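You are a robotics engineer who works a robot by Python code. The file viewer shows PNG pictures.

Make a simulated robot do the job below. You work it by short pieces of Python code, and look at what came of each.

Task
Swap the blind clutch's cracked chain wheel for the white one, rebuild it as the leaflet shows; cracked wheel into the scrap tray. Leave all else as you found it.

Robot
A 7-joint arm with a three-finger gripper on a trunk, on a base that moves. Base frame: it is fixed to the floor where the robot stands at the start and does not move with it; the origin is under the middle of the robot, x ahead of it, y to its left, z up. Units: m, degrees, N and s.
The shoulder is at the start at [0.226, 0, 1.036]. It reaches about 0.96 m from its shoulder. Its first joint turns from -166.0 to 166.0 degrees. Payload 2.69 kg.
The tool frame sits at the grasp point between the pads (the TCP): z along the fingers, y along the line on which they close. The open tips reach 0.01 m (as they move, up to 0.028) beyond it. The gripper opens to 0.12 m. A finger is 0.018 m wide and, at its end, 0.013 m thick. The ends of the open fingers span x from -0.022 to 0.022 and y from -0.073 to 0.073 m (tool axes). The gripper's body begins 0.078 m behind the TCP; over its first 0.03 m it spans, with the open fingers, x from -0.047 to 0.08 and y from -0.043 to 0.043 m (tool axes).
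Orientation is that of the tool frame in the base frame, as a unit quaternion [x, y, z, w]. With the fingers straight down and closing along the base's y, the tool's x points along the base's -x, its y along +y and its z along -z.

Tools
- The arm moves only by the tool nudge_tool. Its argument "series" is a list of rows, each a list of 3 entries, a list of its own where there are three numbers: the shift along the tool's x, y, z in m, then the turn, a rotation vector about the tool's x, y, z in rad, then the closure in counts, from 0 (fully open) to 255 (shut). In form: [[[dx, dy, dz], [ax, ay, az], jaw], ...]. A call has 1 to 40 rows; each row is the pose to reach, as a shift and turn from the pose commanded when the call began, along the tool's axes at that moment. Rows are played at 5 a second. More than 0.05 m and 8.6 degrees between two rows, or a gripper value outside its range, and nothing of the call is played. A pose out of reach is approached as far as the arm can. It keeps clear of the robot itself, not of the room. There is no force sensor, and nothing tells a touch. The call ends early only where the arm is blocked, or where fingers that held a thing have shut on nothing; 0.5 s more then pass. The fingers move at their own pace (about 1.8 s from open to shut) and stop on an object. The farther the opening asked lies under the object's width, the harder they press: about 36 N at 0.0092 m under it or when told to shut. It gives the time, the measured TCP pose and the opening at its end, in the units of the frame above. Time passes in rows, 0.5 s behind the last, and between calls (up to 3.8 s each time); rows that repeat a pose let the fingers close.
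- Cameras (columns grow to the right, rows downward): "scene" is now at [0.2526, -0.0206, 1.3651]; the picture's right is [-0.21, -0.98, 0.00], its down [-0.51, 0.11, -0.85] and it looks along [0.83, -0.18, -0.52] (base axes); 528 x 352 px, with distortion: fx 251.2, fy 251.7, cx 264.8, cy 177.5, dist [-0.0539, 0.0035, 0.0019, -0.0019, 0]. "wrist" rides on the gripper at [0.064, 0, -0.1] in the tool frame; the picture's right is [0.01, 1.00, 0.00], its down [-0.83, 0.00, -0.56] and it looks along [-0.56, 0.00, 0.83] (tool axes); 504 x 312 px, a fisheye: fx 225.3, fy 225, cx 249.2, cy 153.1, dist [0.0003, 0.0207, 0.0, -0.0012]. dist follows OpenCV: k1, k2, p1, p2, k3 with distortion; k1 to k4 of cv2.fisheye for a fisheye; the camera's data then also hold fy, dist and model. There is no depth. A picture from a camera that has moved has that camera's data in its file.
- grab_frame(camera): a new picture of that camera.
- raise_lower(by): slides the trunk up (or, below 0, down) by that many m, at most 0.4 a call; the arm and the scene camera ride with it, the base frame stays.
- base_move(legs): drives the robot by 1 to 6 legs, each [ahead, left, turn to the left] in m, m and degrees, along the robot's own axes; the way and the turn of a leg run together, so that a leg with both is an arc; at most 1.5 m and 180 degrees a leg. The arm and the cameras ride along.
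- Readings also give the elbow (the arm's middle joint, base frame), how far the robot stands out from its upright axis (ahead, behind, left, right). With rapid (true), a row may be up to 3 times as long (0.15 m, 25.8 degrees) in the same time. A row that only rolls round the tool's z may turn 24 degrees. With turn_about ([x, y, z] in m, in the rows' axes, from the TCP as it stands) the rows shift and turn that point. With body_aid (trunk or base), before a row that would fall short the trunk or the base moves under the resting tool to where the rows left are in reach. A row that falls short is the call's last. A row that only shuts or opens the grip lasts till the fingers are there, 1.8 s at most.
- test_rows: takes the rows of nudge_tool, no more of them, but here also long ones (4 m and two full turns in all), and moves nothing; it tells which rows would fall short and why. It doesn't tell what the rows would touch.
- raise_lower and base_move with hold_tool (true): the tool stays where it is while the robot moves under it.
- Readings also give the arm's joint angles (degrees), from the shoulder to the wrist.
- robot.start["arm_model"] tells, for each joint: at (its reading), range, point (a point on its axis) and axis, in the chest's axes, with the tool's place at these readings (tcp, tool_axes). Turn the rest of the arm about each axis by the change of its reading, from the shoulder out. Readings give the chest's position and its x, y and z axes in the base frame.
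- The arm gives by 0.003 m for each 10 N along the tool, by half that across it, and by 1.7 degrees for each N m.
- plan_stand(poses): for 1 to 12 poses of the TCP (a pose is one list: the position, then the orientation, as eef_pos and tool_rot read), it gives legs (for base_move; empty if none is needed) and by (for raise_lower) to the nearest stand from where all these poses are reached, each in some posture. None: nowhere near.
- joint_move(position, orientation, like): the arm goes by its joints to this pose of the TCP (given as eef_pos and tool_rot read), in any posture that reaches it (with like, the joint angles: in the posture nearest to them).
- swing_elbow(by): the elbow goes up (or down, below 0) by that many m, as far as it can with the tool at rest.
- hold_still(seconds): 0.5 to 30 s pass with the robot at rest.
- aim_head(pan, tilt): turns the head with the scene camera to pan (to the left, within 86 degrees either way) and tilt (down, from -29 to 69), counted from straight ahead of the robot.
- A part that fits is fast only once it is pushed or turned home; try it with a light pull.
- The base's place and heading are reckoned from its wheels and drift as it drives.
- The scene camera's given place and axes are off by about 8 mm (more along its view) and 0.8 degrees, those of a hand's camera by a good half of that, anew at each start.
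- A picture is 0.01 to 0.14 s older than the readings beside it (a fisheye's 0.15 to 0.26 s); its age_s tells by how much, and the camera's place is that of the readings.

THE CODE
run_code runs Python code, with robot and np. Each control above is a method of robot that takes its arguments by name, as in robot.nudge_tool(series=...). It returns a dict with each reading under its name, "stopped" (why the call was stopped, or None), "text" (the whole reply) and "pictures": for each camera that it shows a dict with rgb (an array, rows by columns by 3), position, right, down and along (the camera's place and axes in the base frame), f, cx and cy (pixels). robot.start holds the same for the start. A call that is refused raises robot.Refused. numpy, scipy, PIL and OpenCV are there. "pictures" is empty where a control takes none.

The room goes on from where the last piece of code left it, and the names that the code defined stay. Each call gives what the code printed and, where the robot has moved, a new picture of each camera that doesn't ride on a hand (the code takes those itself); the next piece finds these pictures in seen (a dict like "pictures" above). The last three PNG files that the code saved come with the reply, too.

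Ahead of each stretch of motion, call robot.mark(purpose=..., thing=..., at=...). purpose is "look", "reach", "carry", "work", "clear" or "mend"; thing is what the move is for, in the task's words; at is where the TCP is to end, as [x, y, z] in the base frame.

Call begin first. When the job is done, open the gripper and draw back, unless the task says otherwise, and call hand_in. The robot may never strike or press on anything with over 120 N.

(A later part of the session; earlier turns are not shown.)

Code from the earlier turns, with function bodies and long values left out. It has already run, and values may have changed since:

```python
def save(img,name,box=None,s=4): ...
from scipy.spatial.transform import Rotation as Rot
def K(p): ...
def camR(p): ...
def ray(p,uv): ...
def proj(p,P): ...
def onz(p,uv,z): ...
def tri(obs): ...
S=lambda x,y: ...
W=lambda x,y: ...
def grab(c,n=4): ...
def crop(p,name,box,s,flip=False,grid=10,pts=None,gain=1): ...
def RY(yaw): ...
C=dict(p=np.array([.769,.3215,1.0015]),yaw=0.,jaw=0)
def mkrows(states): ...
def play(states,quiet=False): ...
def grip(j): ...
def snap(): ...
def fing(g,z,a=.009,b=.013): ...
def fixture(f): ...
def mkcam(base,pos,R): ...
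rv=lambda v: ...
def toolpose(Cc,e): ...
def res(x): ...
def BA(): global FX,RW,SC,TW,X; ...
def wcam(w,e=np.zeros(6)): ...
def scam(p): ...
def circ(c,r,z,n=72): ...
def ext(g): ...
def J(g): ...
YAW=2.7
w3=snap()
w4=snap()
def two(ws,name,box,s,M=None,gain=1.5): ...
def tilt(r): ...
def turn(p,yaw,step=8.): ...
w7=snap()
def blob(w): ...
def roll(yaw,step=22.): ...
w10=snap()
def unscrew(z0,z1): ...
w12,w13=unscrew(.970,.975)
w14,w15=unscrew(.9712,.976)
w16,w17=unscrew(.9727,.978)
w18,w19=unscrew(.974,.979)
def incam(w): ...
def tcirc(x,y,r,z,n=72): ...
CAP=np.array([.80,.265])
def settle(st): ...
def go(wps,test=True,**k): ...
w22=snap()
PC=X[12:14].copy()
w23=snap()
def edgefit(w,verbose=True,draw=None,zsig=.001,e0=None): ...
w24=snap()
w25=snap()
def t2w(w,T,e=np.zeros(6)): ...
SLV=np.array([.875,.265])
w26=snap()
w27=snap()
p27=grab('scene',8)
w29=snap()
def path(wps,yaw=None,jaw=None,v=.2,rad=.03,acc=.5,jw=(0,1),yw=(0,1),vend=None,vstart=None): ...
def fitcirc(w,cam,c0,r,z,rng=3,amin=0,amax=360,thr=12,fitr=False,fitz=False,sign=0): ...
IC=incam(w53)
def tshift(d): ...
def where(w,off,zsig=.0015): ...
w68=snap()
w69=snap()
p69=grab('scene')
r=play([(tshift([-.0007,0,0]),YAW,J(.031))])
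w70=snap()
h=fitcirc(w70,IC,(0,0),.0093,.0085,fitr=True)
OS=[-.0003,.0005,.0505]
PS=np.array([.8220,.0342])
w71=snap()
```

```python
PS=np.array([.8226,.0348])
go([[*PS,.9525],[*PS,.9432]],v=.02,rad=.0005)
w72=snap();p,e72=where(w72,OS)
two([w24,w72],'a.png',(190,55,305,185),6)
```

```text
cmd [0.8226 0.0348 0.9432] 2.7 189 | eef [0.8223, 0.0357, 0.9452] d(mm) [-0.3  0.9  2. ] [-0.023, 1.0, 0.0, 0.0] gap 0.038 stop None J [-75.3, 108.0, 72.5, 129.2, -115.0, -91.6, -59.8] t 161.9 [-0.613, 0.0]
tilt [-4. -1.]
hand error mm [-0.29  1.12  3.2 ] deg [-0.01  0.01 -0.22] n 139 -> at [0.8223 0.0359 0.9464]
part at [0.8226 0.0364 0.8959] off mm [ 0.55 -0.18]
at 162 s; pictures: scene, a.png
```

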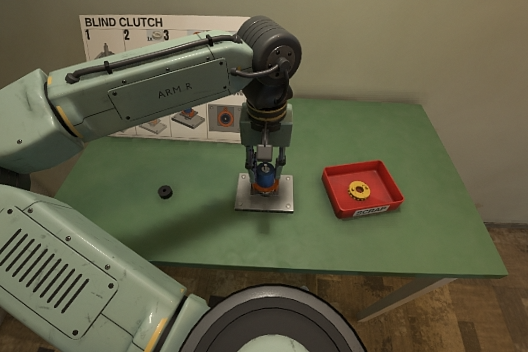

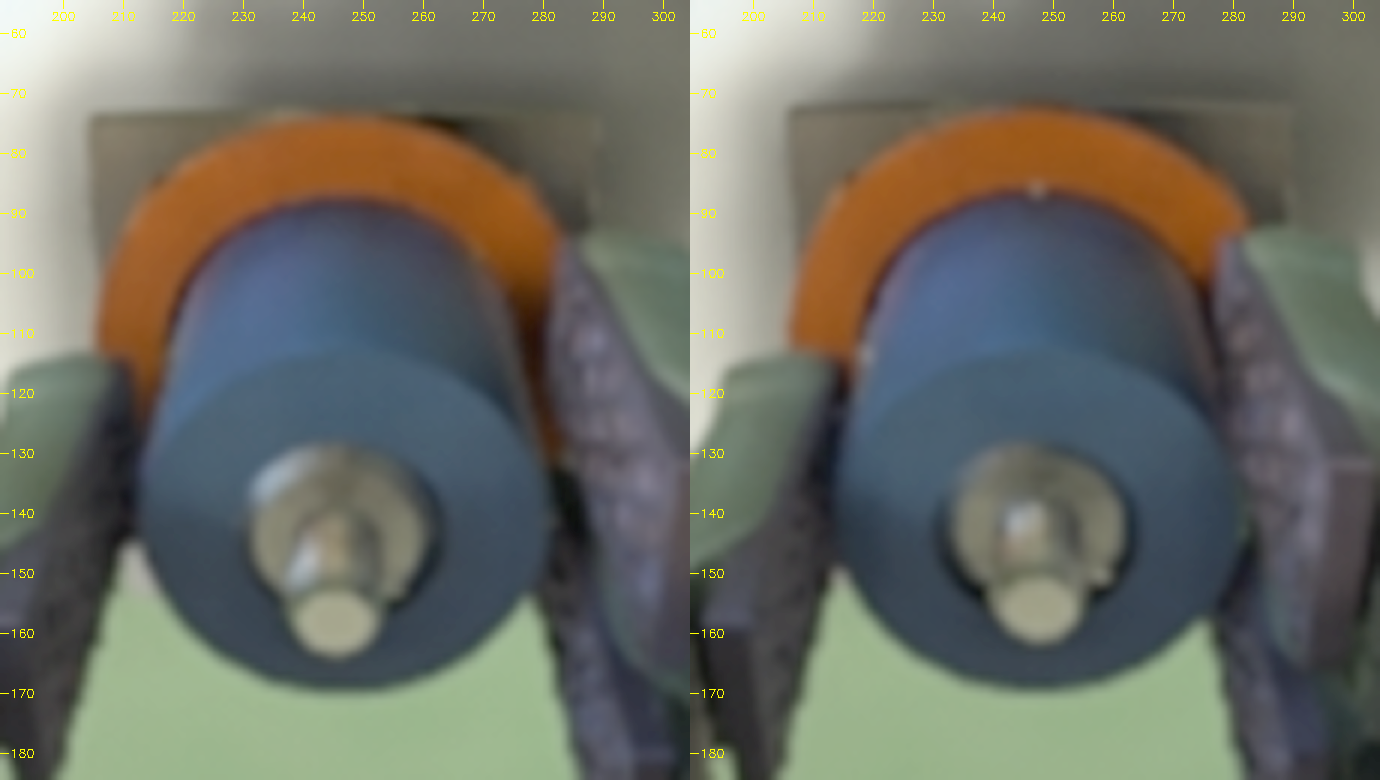

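```python
PS=np.array([.8219,.0349])
robot.mark(purpose='work',thing='blue sleeve',at=[*PS,.941])
r=play([(np.array([*PS,.9425]),YAW,C['jaw']),(np.array([*PS,.941]),YAW,C['jaw'])]);print(tilt(r))
w73=snap();p,e73=where(w73,OS,zsig=.004)
for w in(w23,w24,w72,w73):
    e=edgefit(w,zsig=.01);print(fitcirc(w,IC,(0,0),.0033,-.0055,rng=5,fitr=True),fitcirc(w,IC,(0,0),.0186,.0085,amin=110,amax=250))
two([w24,w73],'a.png',(205,105,290,180),9)
```

```text
cmd [0.8219 0.0349 0.941 ] 2.7 189 | eef [0.8222, 0.0347, 0.9456] d(mm) [ 0.3 -0.2  4.6] [-0.024, 1.0, 0.001, 0.001] gap 0.038 stop None J [-75.4, 108.0, 72.4, 129.4, -114.9, -91.6, -60.0] t 162.6 [-0.613, 0.0]
[-6.  0.]
hand error mm [-0.52  1.38  4.59] deg [-0.01 -0.01  0.05] n 114 -> at [0.8214 0.0363 0.9456]
part at [0.8217 0.0368 0.8951] off mm [-0.36  0.19]
hand error mm [-1.2   1.72  1.55] deg [-0.01 -0.02  0.25] n 118 -> at [0.8212 0.0382 0.9466]
(array([ 0.0006, -0.0016,  0.0031, -0.0055]), 115) (array([ 0.001 , -0.0011,  0.0186,  0.0085]), 47)
hand error mm [-1.12  1.74  0.36] deg [-0.02  0.   -0.11] n 129 -> at [0.8215 0.0369 0.9454]
(array([-0.0006, -0.0004,  0.0032, -0.0055]), 120) (array([-0.0004,  0.0002,  0.0186,  0.0085]), 46)
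hand error mm [-0.31  1.17  3.4 ] deg [-0.01  0.01 -0.23] n 139 -> at [0.8223 0.036  0.9466]
(array([ 0.0008,  0.0008,  0.0031, -0.0055]), 114) (array([-0.0001,  0.0006,  0.0186,  0.0085]), 46)
hand error mm [-0.54  1.38  4.62] deg [-0.01 -0.02  0.08] n 114 -> at [0.8214 0.0363 0.9456]
(array([-0.0006,  0.0005,  0.0032, -0.0055]), 115) (array([-0.0001,  0.0006,  0.0186,  0.0085]), 46)
at 163 s; pictures: scene, a.png
```

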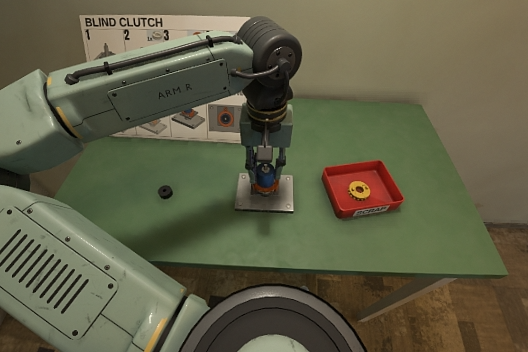

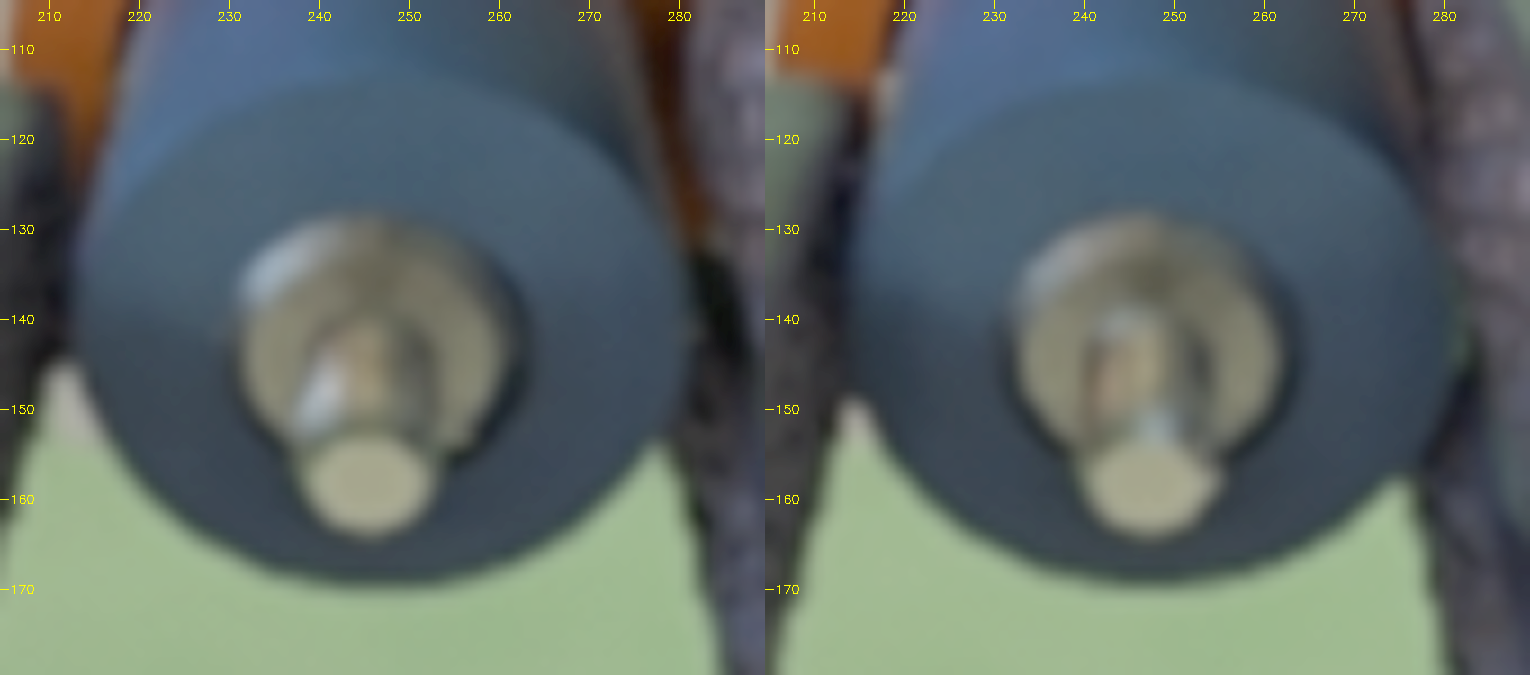

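```python
robot.mark(purpose='clear',thing='blue sleeve',at=[*PS,.9445])
r=play([(np.array([*PS,.9445]),YAW,J(.052))]);w74=snap()
robot.mark(purpose='reach',thing='black cap',at=[*CAP,.8785])
CP=CAP+[-.0005,0]
go([[*PS,1.01],[*CP,1.01],[*CP,.8785]],jaw=J(.046),jw=(.2,1),rad=[(.022,.04),.08],vend=(.015,.04))
w75=snap()
for w in(w3,w22,w75):print(fitcirc(w,IC,(0,0),.0146,.019,amin=100,amax=260),fitcirc(w,IC,(0,0),.004,.019,rng=4,fitr=True))
two([w22,w75],'a.png',(200,85,295,170),8)
two([w23,w74],'b.png',(190,55,305,185),6)
```

```text
cmd [0.8219 0.0349 0.9445] 2.7 144 | eef [0.8223, 0.0346, 0.9452] d(mm) [ 0.4 -0.3  0.7] [-0.024, 1.0, 0.001, 0.0] gap 0.0521 stop None J [-75.4, 107.9, 72.3, 129.5, -114.9, -91.6, -60.0] t 163.4 [-0.613, 0.0]
cmd [0.7995 0.265  0.8785] 2.7 157 | eef [0.7992, 0.2663, 0.8785] d(mm) [-0.3  1.3  0. ] [-0.024, 1.0, 0.001, 0.0] gap 0.0457 stop None J [-101.0, 98.7, 82.6, 120.0, -101.1, -92.0, -22.6] t 166.7 [-0.613, 0.0]
tilt [-1. -1.]
(array([-0.0017,  0.0003,  0.0146,  0.019 ]), 54) (array([-0.0007,  0.0003,  0.0032,  0.019 ]), 120)
(array([0.0013, 0.0004, 0.0146, 0.019 ]), 43) (array([0.0015, 0.0003, 0.004 , 0.019 ]), 120)
(array([-0.0016, -0.0016,  0.0146,  0.019 ]), 41) (array([-0.0011, -0.0014,  0.0042,  0.019 ]), 120)
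at 167 s; pictures: scene, a.png, b.png
```

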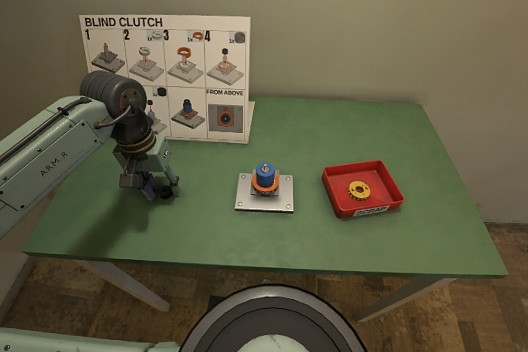

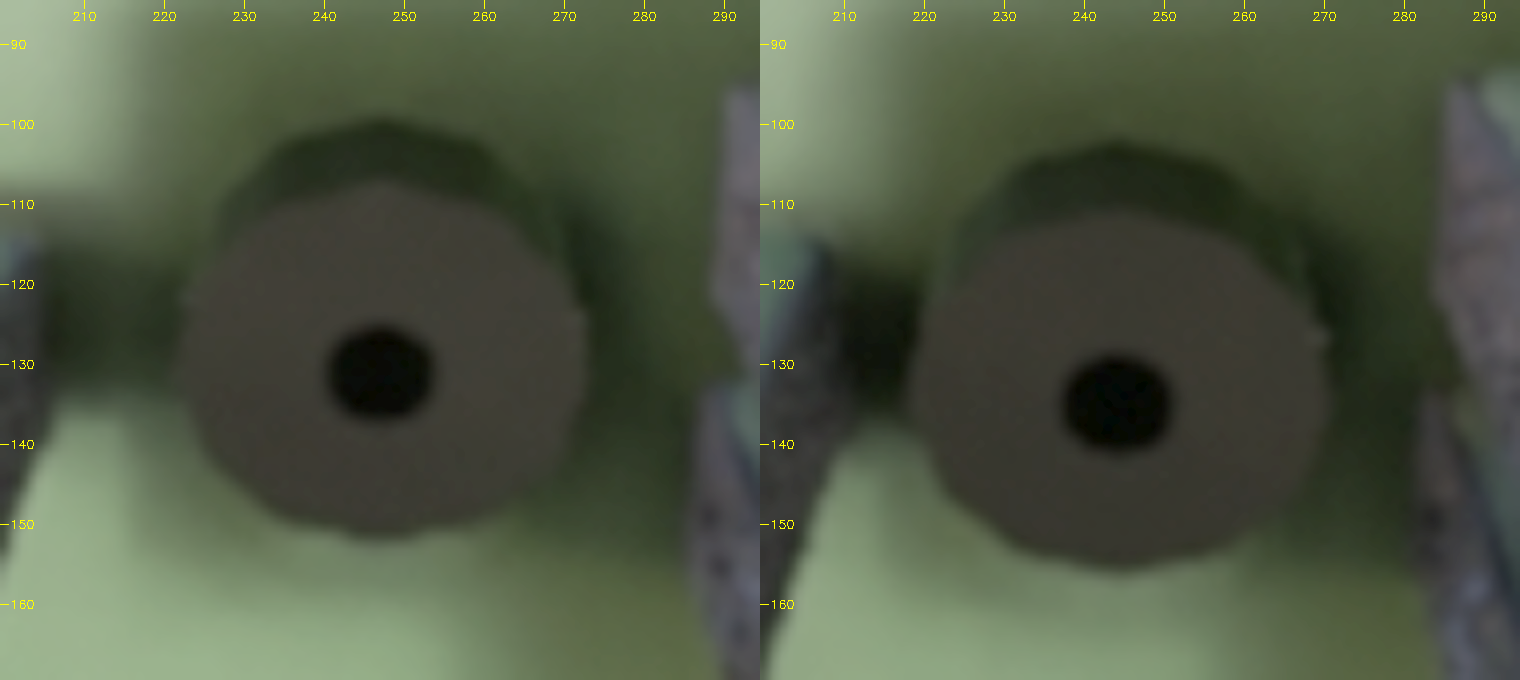

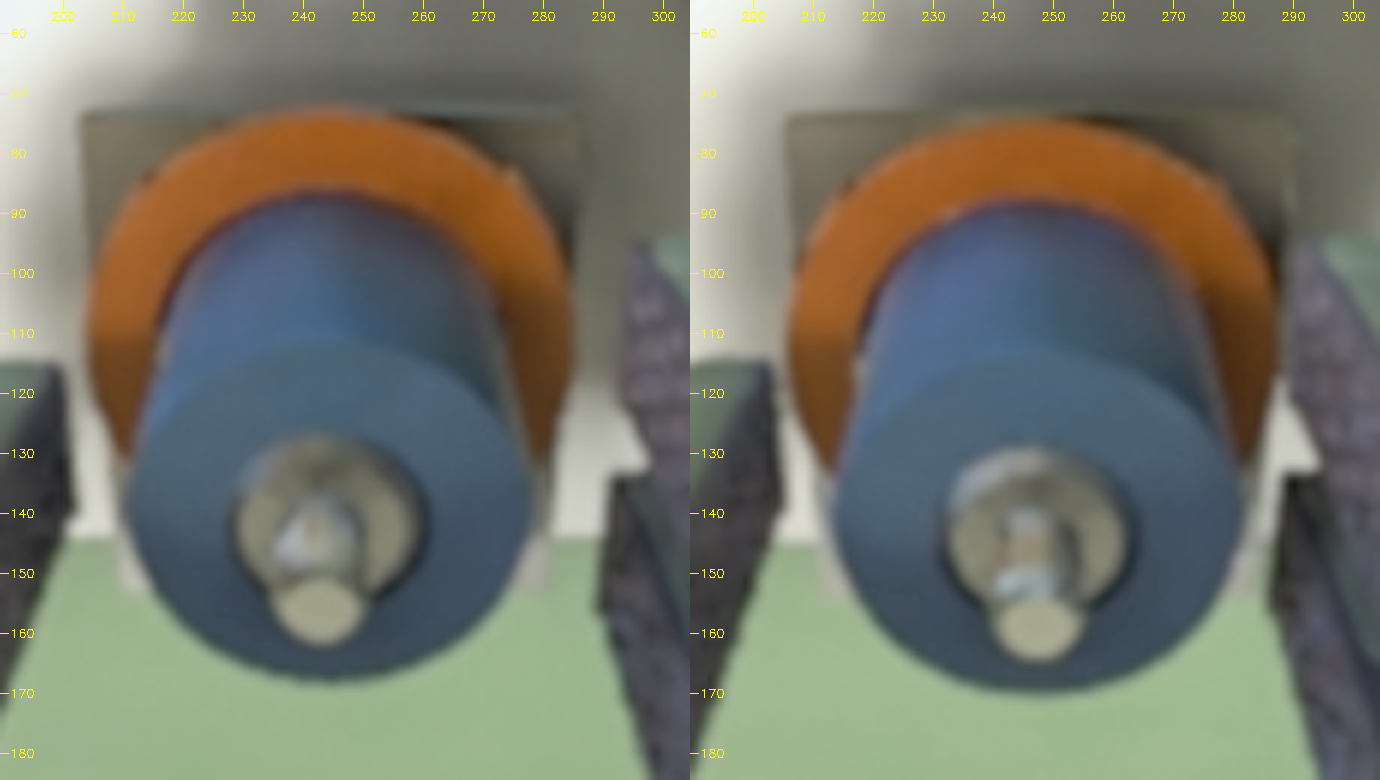

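```python
r=play([(tshift([0,-.0017,-.0005]),YAW,J(.018))]);print(tilt(r));assert .026<r['finger_gap']<.031
w76=snap()
PN=np.array([.8217,.0358])
robot.mark(purpose='carry',thing='black cap',at=[*PN,.986])
go([[*C['p'][:2],1.015],[*PN,1.015],[*PN,.986]],yaw=107.7,yw=(.05,.88),rad=[.09,(.04,.018)],vend=(.01,.025))
w77=snap()
for w in(w4,w76,w77):print(fitcirc(w,IC,(0,0),.0146,.0172,amin=130,amax=230),fitcirc(w,IC,(0,0),.004,.0172,rng=4,fitr=True,thr=6))
h=fitcirc(w76,IC,(0,0),.004,.0172,rng=4,fitr=True)
OC=[*h[0][:2],.0302];p,e77=where(w77,OC)
two([w76,w77],'a.png',(190,55,305,175),6,gain=1.8)
```

```text
cmd [0.7996 0.2633 0.879 ] 2.7 217 | eef [0.7997, 0.2639, 0.8783] d(mm) [ 0.1  0.6 -0.7] [-0.024, 1.0, 0.0, 0.0] gap 0.0277 stop None J [-100.9, 98.7, 82.5, 120.3, -101.2, -92.0, -22.9] t 167.5 [-0.613, 0.0]
[0. 0.]
cmd [0.8217 0.0358 0.986 ] 107.7 217 | eef [0.8221, 0.0351, 0.9872] d(mm) [ 0.4 -0.7  1.2] [0.806, -0.593, -0.001, 0.001] gap 0.0277 stop None J [-76.1, 111.1, 67.7, 126.1, -120.3, -94.3, -162.8] t 172.6 [-0.613, 0.0]
tilt [0. 0.]
(array([-0.0009,  0.0006,  0.0146,  0.0172]), 34) (array([-0.0001,  0.0007,  0.0033,  0.0172]), 120)
(array([-0.0003,  0.0006,  0.0146,  0.0172]), 34) (array([0.0001, 0.0004, 0.0041, 0.0172]), 120)
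(array([-0.0001,  0.0005,  0.0146,  0.0172]), 34) (array([-0.    ,  0.0005,  0.0042,  0.0172]), 110)
hand error mm [-0.2   1.11  1.3 ] deg [-0.03  0.02 -0.48] n 126 -> at [0.8215 0.0369 0.9873]
part at [0.8211 0.0367 0.9571] off mm [-0.92  0.07]
at 173 s; pictures: scene, a.png
```

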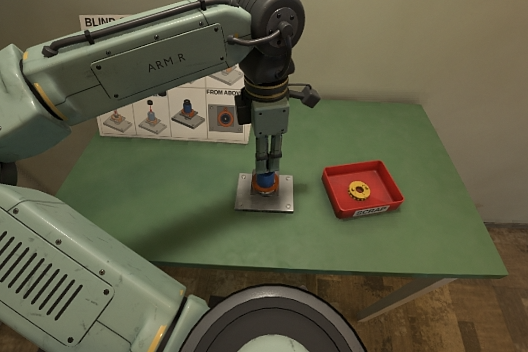

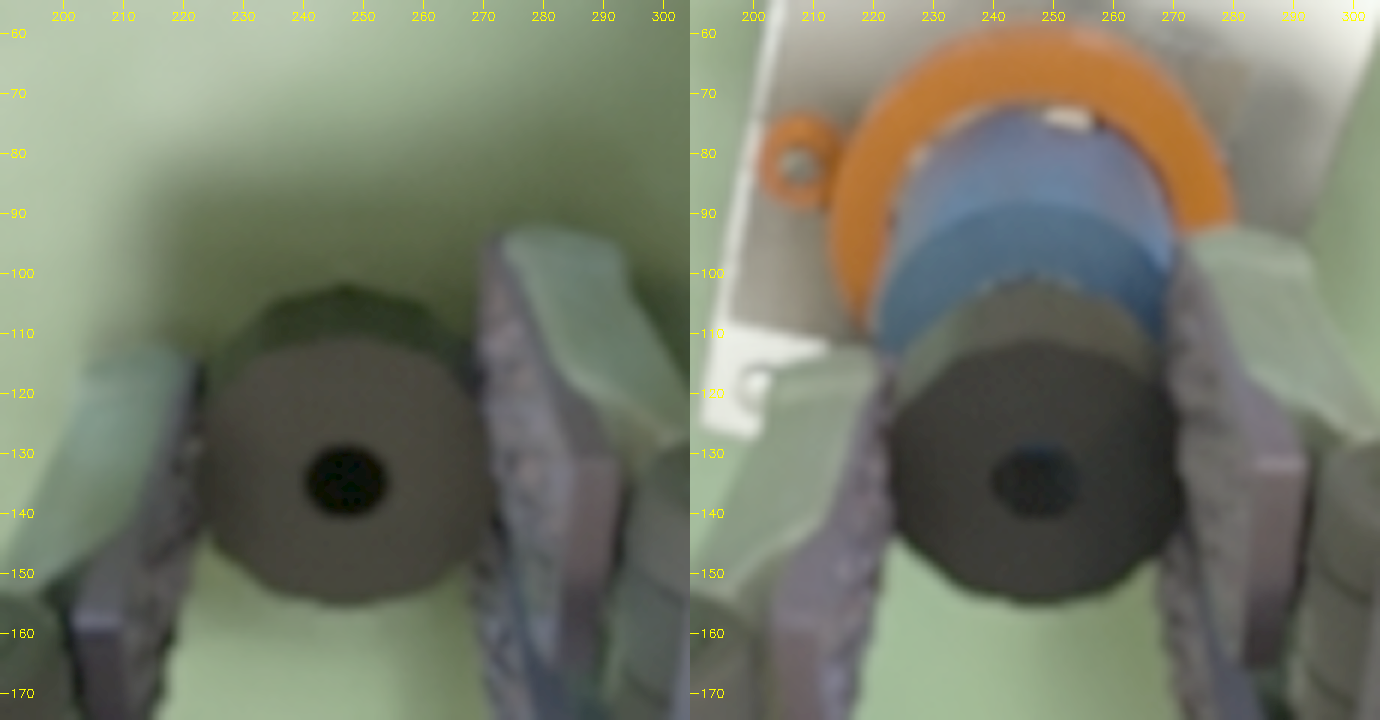

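```python
for w,dz in((w7,-.002),(w15,-.003),(w17,-.004)):
    e=edgefit(w,e0=[0,0,dz,0,0,0],zsig=.003);h=fitcirc(w,IC,(0,0),.0146,.0168,amin=130,amax=230);print(h,(t2w(w,[[h[0][0]+.0003,h[0][1],.03]],e)[0,:2]-PC)*1e3)
PN=np.array([.8224,.0358])
robot.mark(purpose='carry',thing='black cap',at=[*PN,.973])
go([[*PN,.984],[*PN,.9778]],v=.015,rad=.001)
w78=snap();p,e78=where(w78,OC,zsig=.003)
two([w77,w78],'a.png',(190,55,305,175),6,gain=1.8)
```

```text
hand error mm [ 0.33  0.9  -0.83] deg [-0.02  0.01 -2.89] n 133 -> at [0.823  0.0369 0.9697]
(array([-0.0008,  0.0007,  0.0146,  0.0168]), 34) [0.1463 0.6156]
hand error mm [ 0.91  0.47 -2.57] deg [-0.01  0.01 -1.28] n 136 -> at [0.823  0.0368 0.9734]
(array([-0.0007,  0.0007,  0.0146,  0.0168]), 34) [0.1525 0.3539]
hand error mm [ 0.61 -0.95 -2.8 ] deg [-0.02  0.01 -1.28] n 128 -> at [0.8227 0.0354 0.9752]
(array([-0.0013,  0.0004,  0.0146,  0.0168]), 34) [-0.0283 -0.4496]
cmd [0.8224 0.0358 0.9778] 107.7 217 | eef [0.8216, 0.0353, 0.9786] d(mm) [-0.8 -0.5  0.8] [0.808, -0.589, -0.001, 0.001] gap 0.0277 stop None J [-76.1, 110.7, 68.7, 126.8, -119.3, -93.5, -163.4] t 173.7 [-0.613, 0.0]
tilt [0. 0.]
hand error mm [-0.24  1.41  1.39] deg [-0.02  0.02 -0.5 ] n 127 -> at [0.8222 0.0372 0.9792]
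part at [0.8218 0.037  0.949 ] off mm [-0.25  0.38]
at 174 s; pictures: scene, a.png
```

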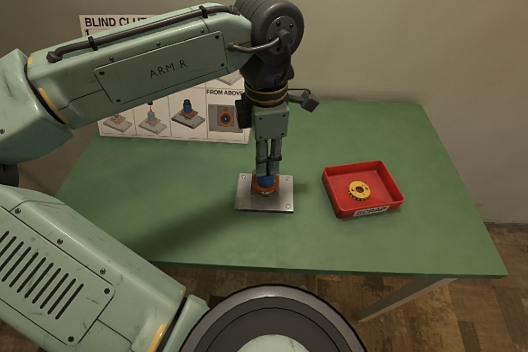

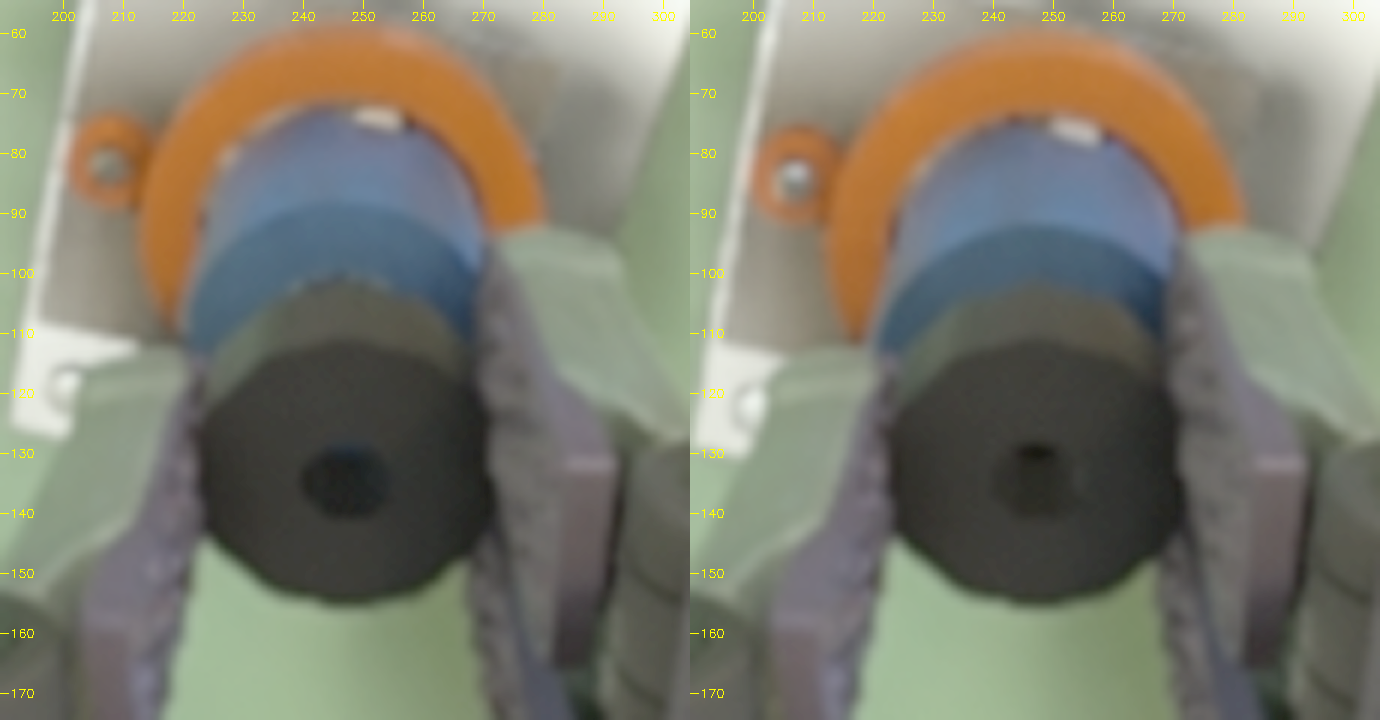

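```python
PN=np.array([.8226,.0355])
go([[*PN,.9718]],v=.012)
w79=snap();p,e79=where(w79,OC,zsig=.004)
two([w17,w79],'a.png',(190,55,305,175),6,gain=1.8)
```

```text
cmd [0.8226 0.0355 0.9718] 107.7 217 | eef [0.8219, 0.0375, 0.9744] d(mm) [-0.7  2.   2.6] [0.808, -0.589, -0.002, 0.0] gap 0.0277 stop None J [-75.9, 110.5, 69.4, 127.0, -118.8, -93.3, -163.6] t 174.6 [-0.613, 0.0]
tilt [-3.  2.]
hand error mm [-0.83  2.43  2.46] deg [-0.02  0.02 -0.06] n 132 -> at [0.8218 0.0379 0.9743]
part at [0.8214 0.0377 0.9441] off mm [-0.64  1.09]
at 175 s; pictures: scene, a.png
```

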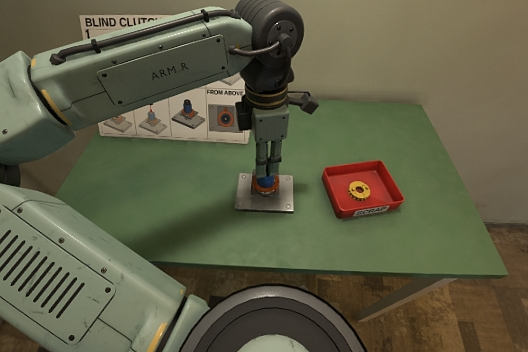

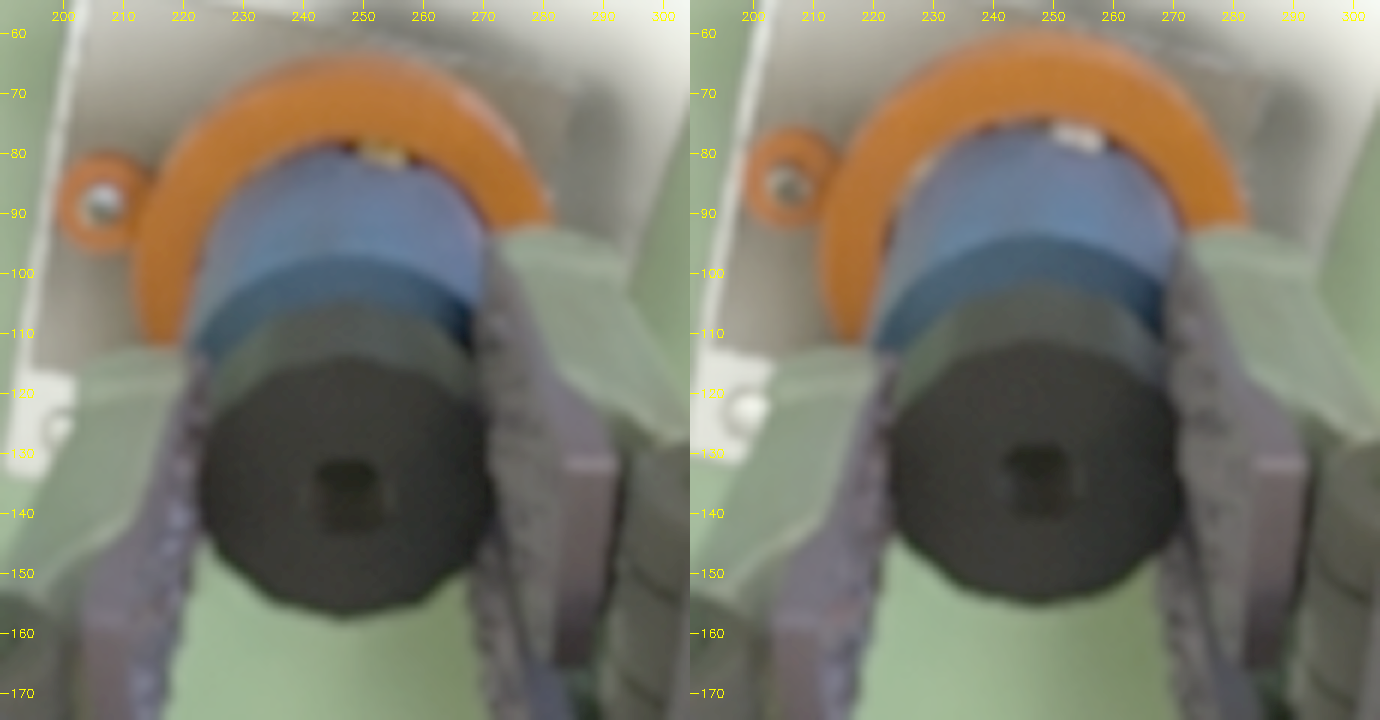

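```python
PN=np.array([.8224,.0353])
def capstate(w,dz=.002):
    e=edgefit(w,e0=[0,0,dz,0,0,.02],zsig=.004);h=fitcirc(w,IC,(0,0),.0146,.0172,amin=130,amax=230)[0]
    # cap height from its far rim in the picture, given that it is on the post's axis
    c=wcam(w,e);uv=proj(IC,[h[0]-.0146,h[1],.0172]);d=ray(c,uv)[0];f=RY(w['C']['yaw'])@[-1,0,0]
    t=((np.r_[PC,0]-c['position'])@f+.0149)/(d@f);z=c['position'][2]+t*d[2];print('cap top z',round(z,4),'in hand',h[:2]);return z
def yawof(r):
    R=Rot.from_quat(r['tool_rot']).as_matrix();y=np.degrees(np.arctan2(-R[1,0],-R[0,0]));return round((y-C['yaw']+180)%360-180,2)
def screw(z,yaw=-222.3,step=20):
    robot.mark(purpose='work',thing='black cap',at=[*PN,z])
    P=np.array([*PN,z]);st=[(P,C['yaw']-4,C['jaw'])]+[(P,y,j) for _,y,j in roll(yaw,step) if y<C['yaw']-4]
    r=play(st);print('tilt',tilt(r),'yaw lag',yawof(r));return snap()
def rewind(z,yaw=107.7):
    robot.mark(purpose='reach',thing='black cap',at=[*PN,z])
    play([(np.array([*PN,z]),C['yaw'],J(.042))])
    st=roll(yaw);st.append((st[-1][0],st[-1][1],J(.018)));r=play(st);print('tilt',tilt(r));return snap()
for w in(w3,w4,w10,w12,w14,w16,w18,w79):capstate(w,0)
w80=screw(.9703);capstate(w80)
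two([w16,w80],'a.png',(180,45,315,175),5,gain=1.8)
```

```text
hand error mm [-1.12 -0.21  1.8 ] deg [-0.02 -0.01 -0.22] n 142 -> at [0.8216 0.0364 0.9693]
cap top z 0.9515 in hand [-0.0003  0.0003]
hand error mm [-0.61 -0.99  0.41] deg [-0.01 -0.02 -0.36] n 142 -> at [0.8221 0.0356 0.9679]
cap top z 0.9516 in hand [-0.0009  0.0006]
hand error mm [ 0.71  0.06 -0.14] deg [-0.05 -0.01 -0.35] n 171 -> at [0.8228 0.0364 0.9684]
cap top z 0.9529 in hand [-0.0023  0.0003]
hand error mm [ 0.4  -0.38 -0.15] deg [-0.05 -0.01 -0.52] n 167 -> at [0.8225 0.0359 0.9699]
cap top z 0.9537 in hand [-0.0019 -0.0001]
hand error mm [0.59 1.   0.18] deg [-0.03 -0.02 -0.15] n 168 -> at [0.8227 0.0373 0.9714]
cap top z 0.9553 in hand [-0.0011  0.0006]
hand error mm [0.88 0.03 0.06] deg [-0.05 -0.02 -0.32] n 164 -> at [0.823  0.0363 0.9728]
cap top z 0.956 in hand [-0.0015  0.0003]
hand error mm [-0.31  0.72  0.04] deg [-0.03 -0.01 -0.11] n 161 -> at [0.8218 0.037  0.974 ]
cap top z 0.9576 in hand [-0.0004  0.    ]
hand error mm [-0.82  2.43  2.46] deg [-0.02  0.02 -0.06] n 132 -> at [0.8218 0.0379 0.9743]
cap top z 0.9587 in hand [-0.0001  0.0004]
cmd [0.8224 0.0353 0.9703] -222.3 217 | eef [0.8225, 0.0359, 0.9723] d(mm) [0.1 0.6 2. ] [0.933, -0.36, -0.003, 0.0] gap 0.0277 stop None J [-70.9, 98.9, 64.6, 127.3, -113.2, -104.4, 160.9] t 178.8 [-0.613, 0.0]
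tilt [-4.  2.] yaw lag 0.1
hand error mm [-1.01  2.53  2.41] deg [ 0.02 -0.02  3.88] n 166 -> at [0.8214 0.0378 0.9727]
cap top z 0.957 in hand [-0.0001  0.0003]
at 179 s; pictures: scene, a.png
```

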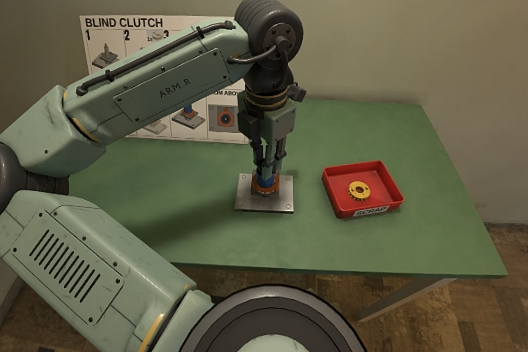

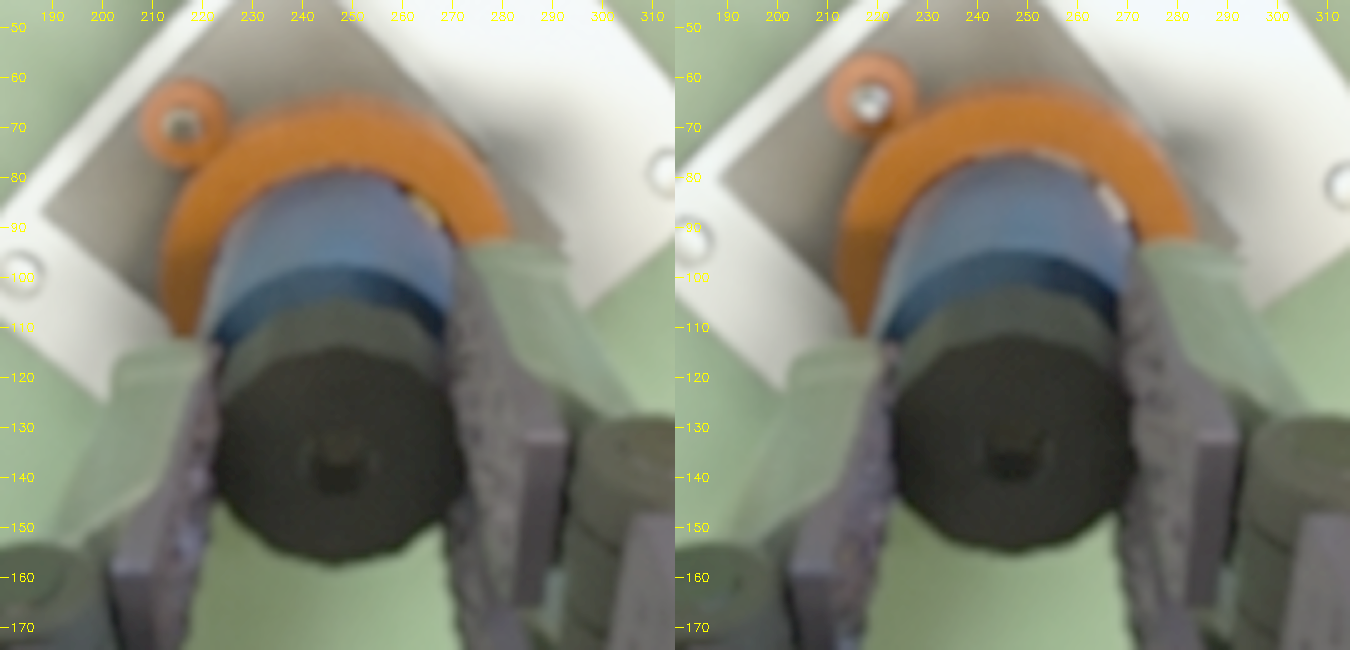

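```python
PN=np.array([.8226,.0351])
w81=rewind(.9716);capstate(w81,.001)
w82=screw(.9693);capstate(w82)
two([w81,w82],'a.png',(180,45,315,175),5,gain=1.8)
```

```text
cmd [0.8226 0.0351 0.9716] -222.3 166 | eef [0.8228, 0.0351, 0.9733] d(mm) [0.2 0.  1.7] [0.932, -0.361, -0.003, 0.0] gap 0.0419 stop None J [-70.7, 98.9, 64.6, 127.2, -113.2, -104.4, 160.8] t 179.5 [-0.613, 0.0]
cmd [0.8226 0.0351 0.9716] 107.7 217 | eef [0.8218, 0.0342, 0.9727] d(mm) [-0.8 -0.9  1.1] [0.807, -0.59, 0.0, 0.0] gap 0.0277 stop None J [-77.1, 114.0, 70.9, 127.3, -120.4, -89.7, -162.0] t 184.0 [-0.613, 0.0]
tilt [2. 0.]
hand error mm [-0.07  0.81  1.07] deg [-0.02  0.01 -0.1 ] n 131 -> at [0.8225 0.0359 0.9727]
cap top z 0.9573 in hand [-0.0024  0.0004]
cmd [0.8226 0.0351 0.9693] -222.3 217 | eef [0.8228, 0.0347, 0.9711] d(mm) [ 0.2 -0.4  1.8] [0.933, -0.36, 0.001, -0.002] gap 0.0277 stop None J [-70.9, 98.9, 64.8, 127.5, -112.8, -103.9, 160.9] t 188.2 [-0.613, 0.0]
tilt [-2. -1.] yaw lag 0.1
hand error mm [0.84 1.44 1.51] deg [-0.01 -0.03  2.31] n 171 -> at [0.8234 0.0365 0.9708]
cap top z 0.9551 in hand [-0.0025  0.0003]
at 188 s; pictures: scene, a.png
```

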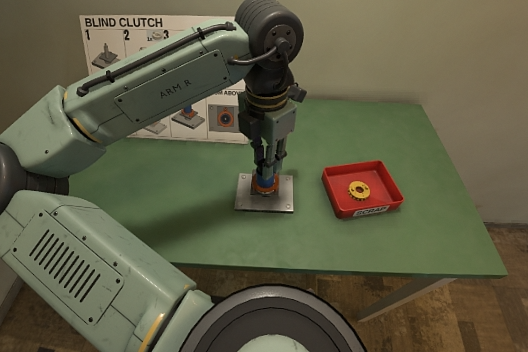

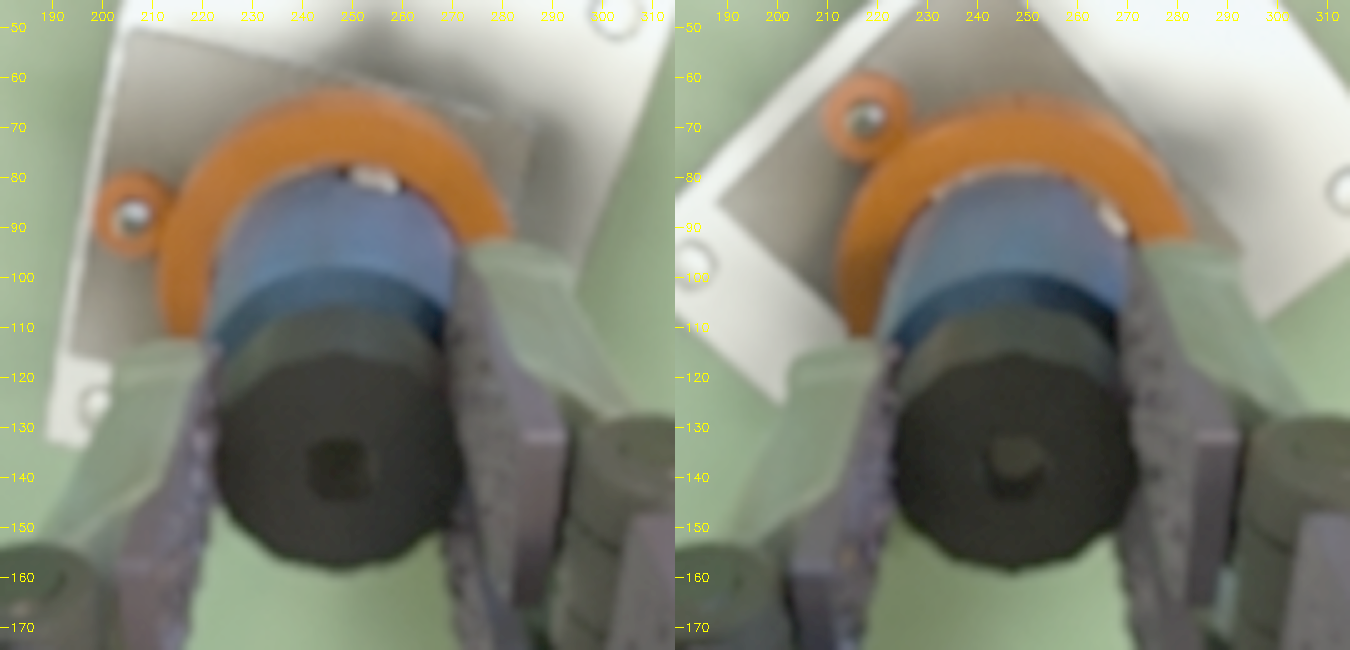

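```python
PN=np.array([.8224,.0355])
w83=rewind(.9714);capstate(w83,.001)
w84=screw(.9692);capstate(w84)
two([w83,w84],'a.png',(180,45,315,175),5,gain=1.8)
```

```text
cmd [0.8224 0.0355 0.9714] -222.3 166 | eef [0.8218, 0.0355, 0.9726] d(mm) [-0.6  0.   1.2] [0.933, -0.36, 0.001, -0.002] gap 0.0422 stop None J [-70.9, 98.9, 64.6, 127.4, -113.0, -104.1, 160.8] t 189.0 [-0.613, 0.0]
cmd [0.8224 0.0355 0.9714] 107.7 217 | eef [0.8225, 0.0367, 0.9724] d(mm) [0.1 1.2 1. ] [0.806, -0.592, -0.001, 0.0] gap 0.0286 stop None J [-77.4, 114.1, 70.9, 127.3, -120.4, -89.6, -161.5] t 193.5 [-0.613, 0.0]
tilt [2. 1.]
hand error mm [-0.07  2.02  0.57] deg [-0.02  0.01 -0.24] n 132 -> at [0.8223 0.0375 0.972 ]
cap top z 0.9564 in hand [-0.0006  0.0008]
cmd [0.8224 0.0355 0.9692] -222.3 217 | eef [0.8209, 0.0357, 0.9711] d(mm) [-1.5  0.2  1.9] [0.932, -0.363, -0.003, -0.001] gap 0.0286 stop None J [-70.9, 98.7, 64.8, 127.3, -113.0, -104.3, 161.1] t 197.8 [-0.613, 0.0]
tilt [-2.  1.] yaw lag -0.26
hand error mm [-0.52  2.41  0.93] deg [-0.01 -0.01  0.81] n 168 -> at [0.8219 0.0379 0.9701]
cap top z 0.9548 in hand [-0.0006  0.0007]
at 198 s; pictures: scene, a.png
```

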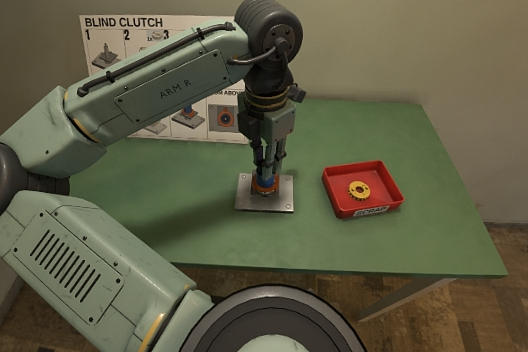

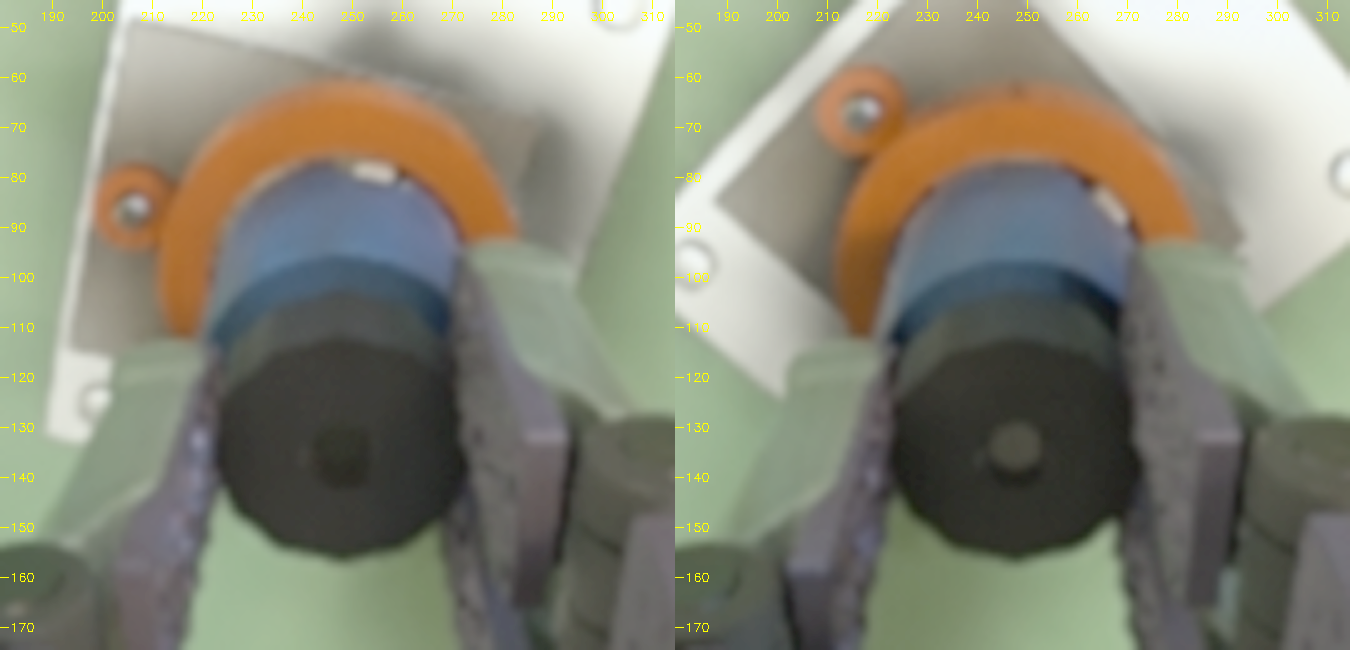

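```python
PN=np.array([.8224,.0351])
w85=rewind(.9702);capstate(w85,.001)
w86=screw(.9682);capstate(w86)
two([w10,w12,w86],'a.png',(205,85,290,170),6,gain=1.8)
for w in(w10,w12,w86):print(blob(w))
```

```text
cmd [0.8224 0.0351 0.9702] -222.3 166 | eef [0.8242, 0.0343, 0.9706] d(mm) [ 1.8 -0.8  0.4] [0.932, -0.364, -0.003, -0.001] gap 0.0426 stop None J [-70.5, 98.8, 64.9, 127.2, -113.0, -104.3, 161.0] t 198.4 [-0.613, 0.0]
cmd [0.8224 0.0351 0.9702] 107.7 217 | eef [0.8225, 0.0347, 0.9699] d(mm) [ 0.1 -0.4 -0.3] [0.808, -0.59, -0.003, 0.0] gap 0.0288 stop None J [-77.0, 113.8, 71.2, 127.4, -120.2, -89.6, -162.0] t 202.9 [-0.613, 0.0]
tilt [-1.  0.]
hand error mm [-0.47  0.67  0.18] deg [-0.01  0.02 -0.16] n 131 -> at [0.8219 0.0358 0.9704]
cap top z 0.955 in hand [-0.0024  0.    ]
cmd [0.8224 0.0351 0.9682] -222.3 217 | eef [0.8216, 0.0345, 0.9695] d(mm) [-0.8 -0.6  1.3] [0.933, -0.361, 0.0, -0.001] gap 0.0281 stop None J [-71.0, 98.6, 65.0, 127.8, -112.6, -103.9, 160.8] t 207.1 [-0.613, 0.0]
tilt [-4. -1.] yaw lag -0.01
hand error mm [-0.01  1.69  0.56] deg [-0.   -0.02  3.51] n 170 -> at [0.8224 0.0368 0.9688]
cap top z 0.9531 in hand [-0.0015 -0.0002]
(np.float64(74.4), np.float64(247.31), np.float64(136.68), np.float64(49.333333333333336))
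(np.float64(76.0), np.float64(245.42), np.float64(133.36), np.float64(29.666666666666668))
(np.float64(71.2), np.float64(246.37), np.float64(135.69), np.float64(46.0))
at 207 s; pictures: scene, a.png
```

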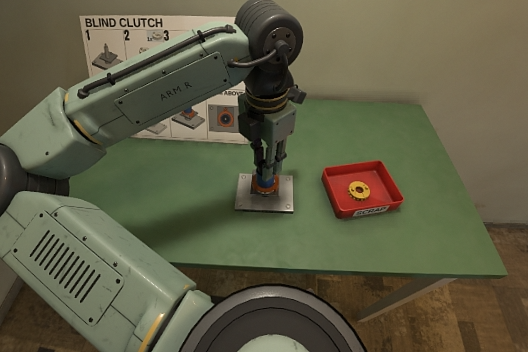

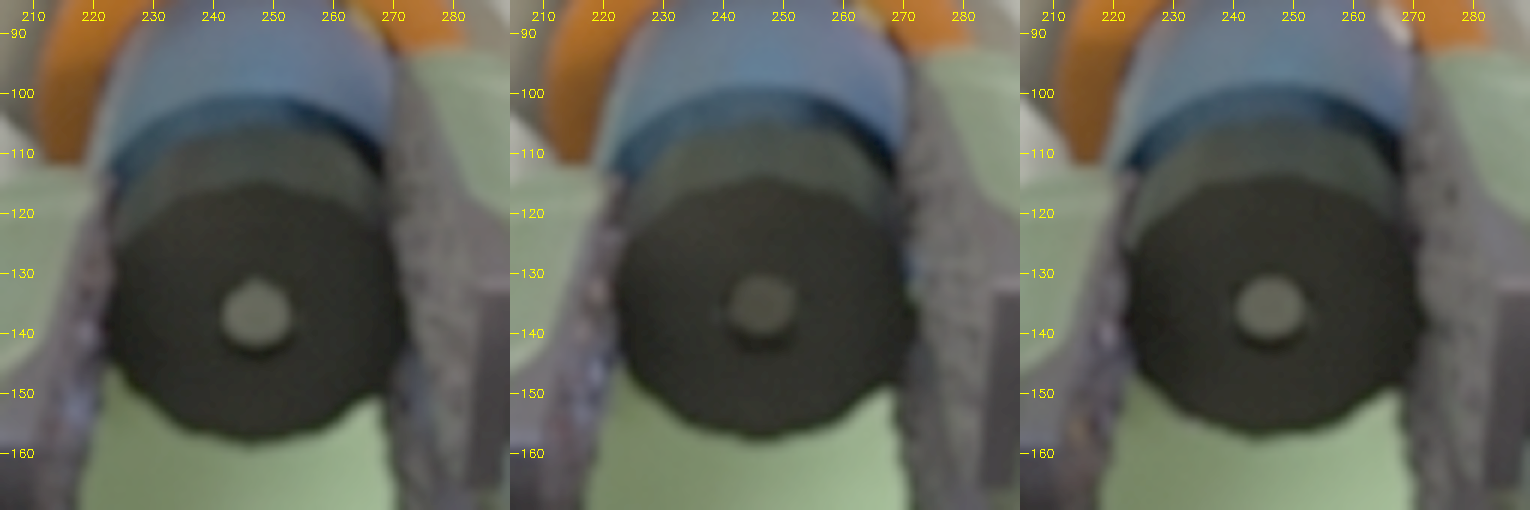

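```python
PN=np.array([.8223,.0354])
w87=rewind(.969);capstate(w87,.001)
w88=screw(.968,yaw=2.7,step=15);capstate(w88,.001)
two([w4,w87,w88],'a.png',(205,85,290,170),6,gain=1.8)
for w in(w4,w87,w88):print(blob(w))
```

```text
cmd [0.8223 0.0354 0.969 ] -222.3 166 | eef [0.8232, 0.0351, 0.9678] d(mm) [ 0.9 -0.3 -1.2] [0.932, -0.362, 0.0, -0.001] gap 0.042 stop None J [-70.9, 98.6, 65.0, 127.7, -112.5, -104.0, 161.0] t 207.6 [-0.613, 0.0]
cmd [0.8223 0.0354 0.969 ] 107.7 217 | eef [0.8229, 0.0347, 0.9678] d(mm) [ 0.6 -0.7 -1.2] [0.808, -0.589, -0.002, 0.0] gap 0.0284 stop None J [-76.9, 113.3, 71.1, 127.5, -119.7, -89.9, -162.4] t 212.1 [-0.613, 0.0]
tilt [1. 0.]
hand error mm [0.22 1.09 0.47] deg [-0.01  0.02 -0.02] n 133 -> at [0.8225 0.0365 0.9695]
cap top z 0.9541 in hand [-0.0019  0.0006]
cmd [0.8223 0.0354 0.968 ] 2.7 217 | eef [0.8228, 0.0345, 0.9687] d(mm) [ 0.5 -0.9  0.7] [-0.025, 1.0, 0.001, -0.002] gap 0.0284 stop None J [-72.9, 103.2, 67.3, 127.6, -114.8, -99.3, -62.3] t 214.3 [-0.613, 0.0]
tilt [-5. -4.] yaw lag 0.16
hand error mm [-1.36  0.56  0.16] deg [ 0.01 -0.    3.91] n 140 -> at [0.8209 0.036  0.9682]
cap top z 0.9514 in hand [-0.0018  0.0005]
(np.float64(77.3), np.float64(247.63), np.float64(135.02), np.float64(105.66666666666667))
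(np.float64(63.2), np.float64(247.17), np.float64(136.31), np.float64(42.0))
(np.float64(75.1), np.float64(247.44), np.float64(136.4), np.float64(108.0))
at 214 s; pictures: scene, a.png
```

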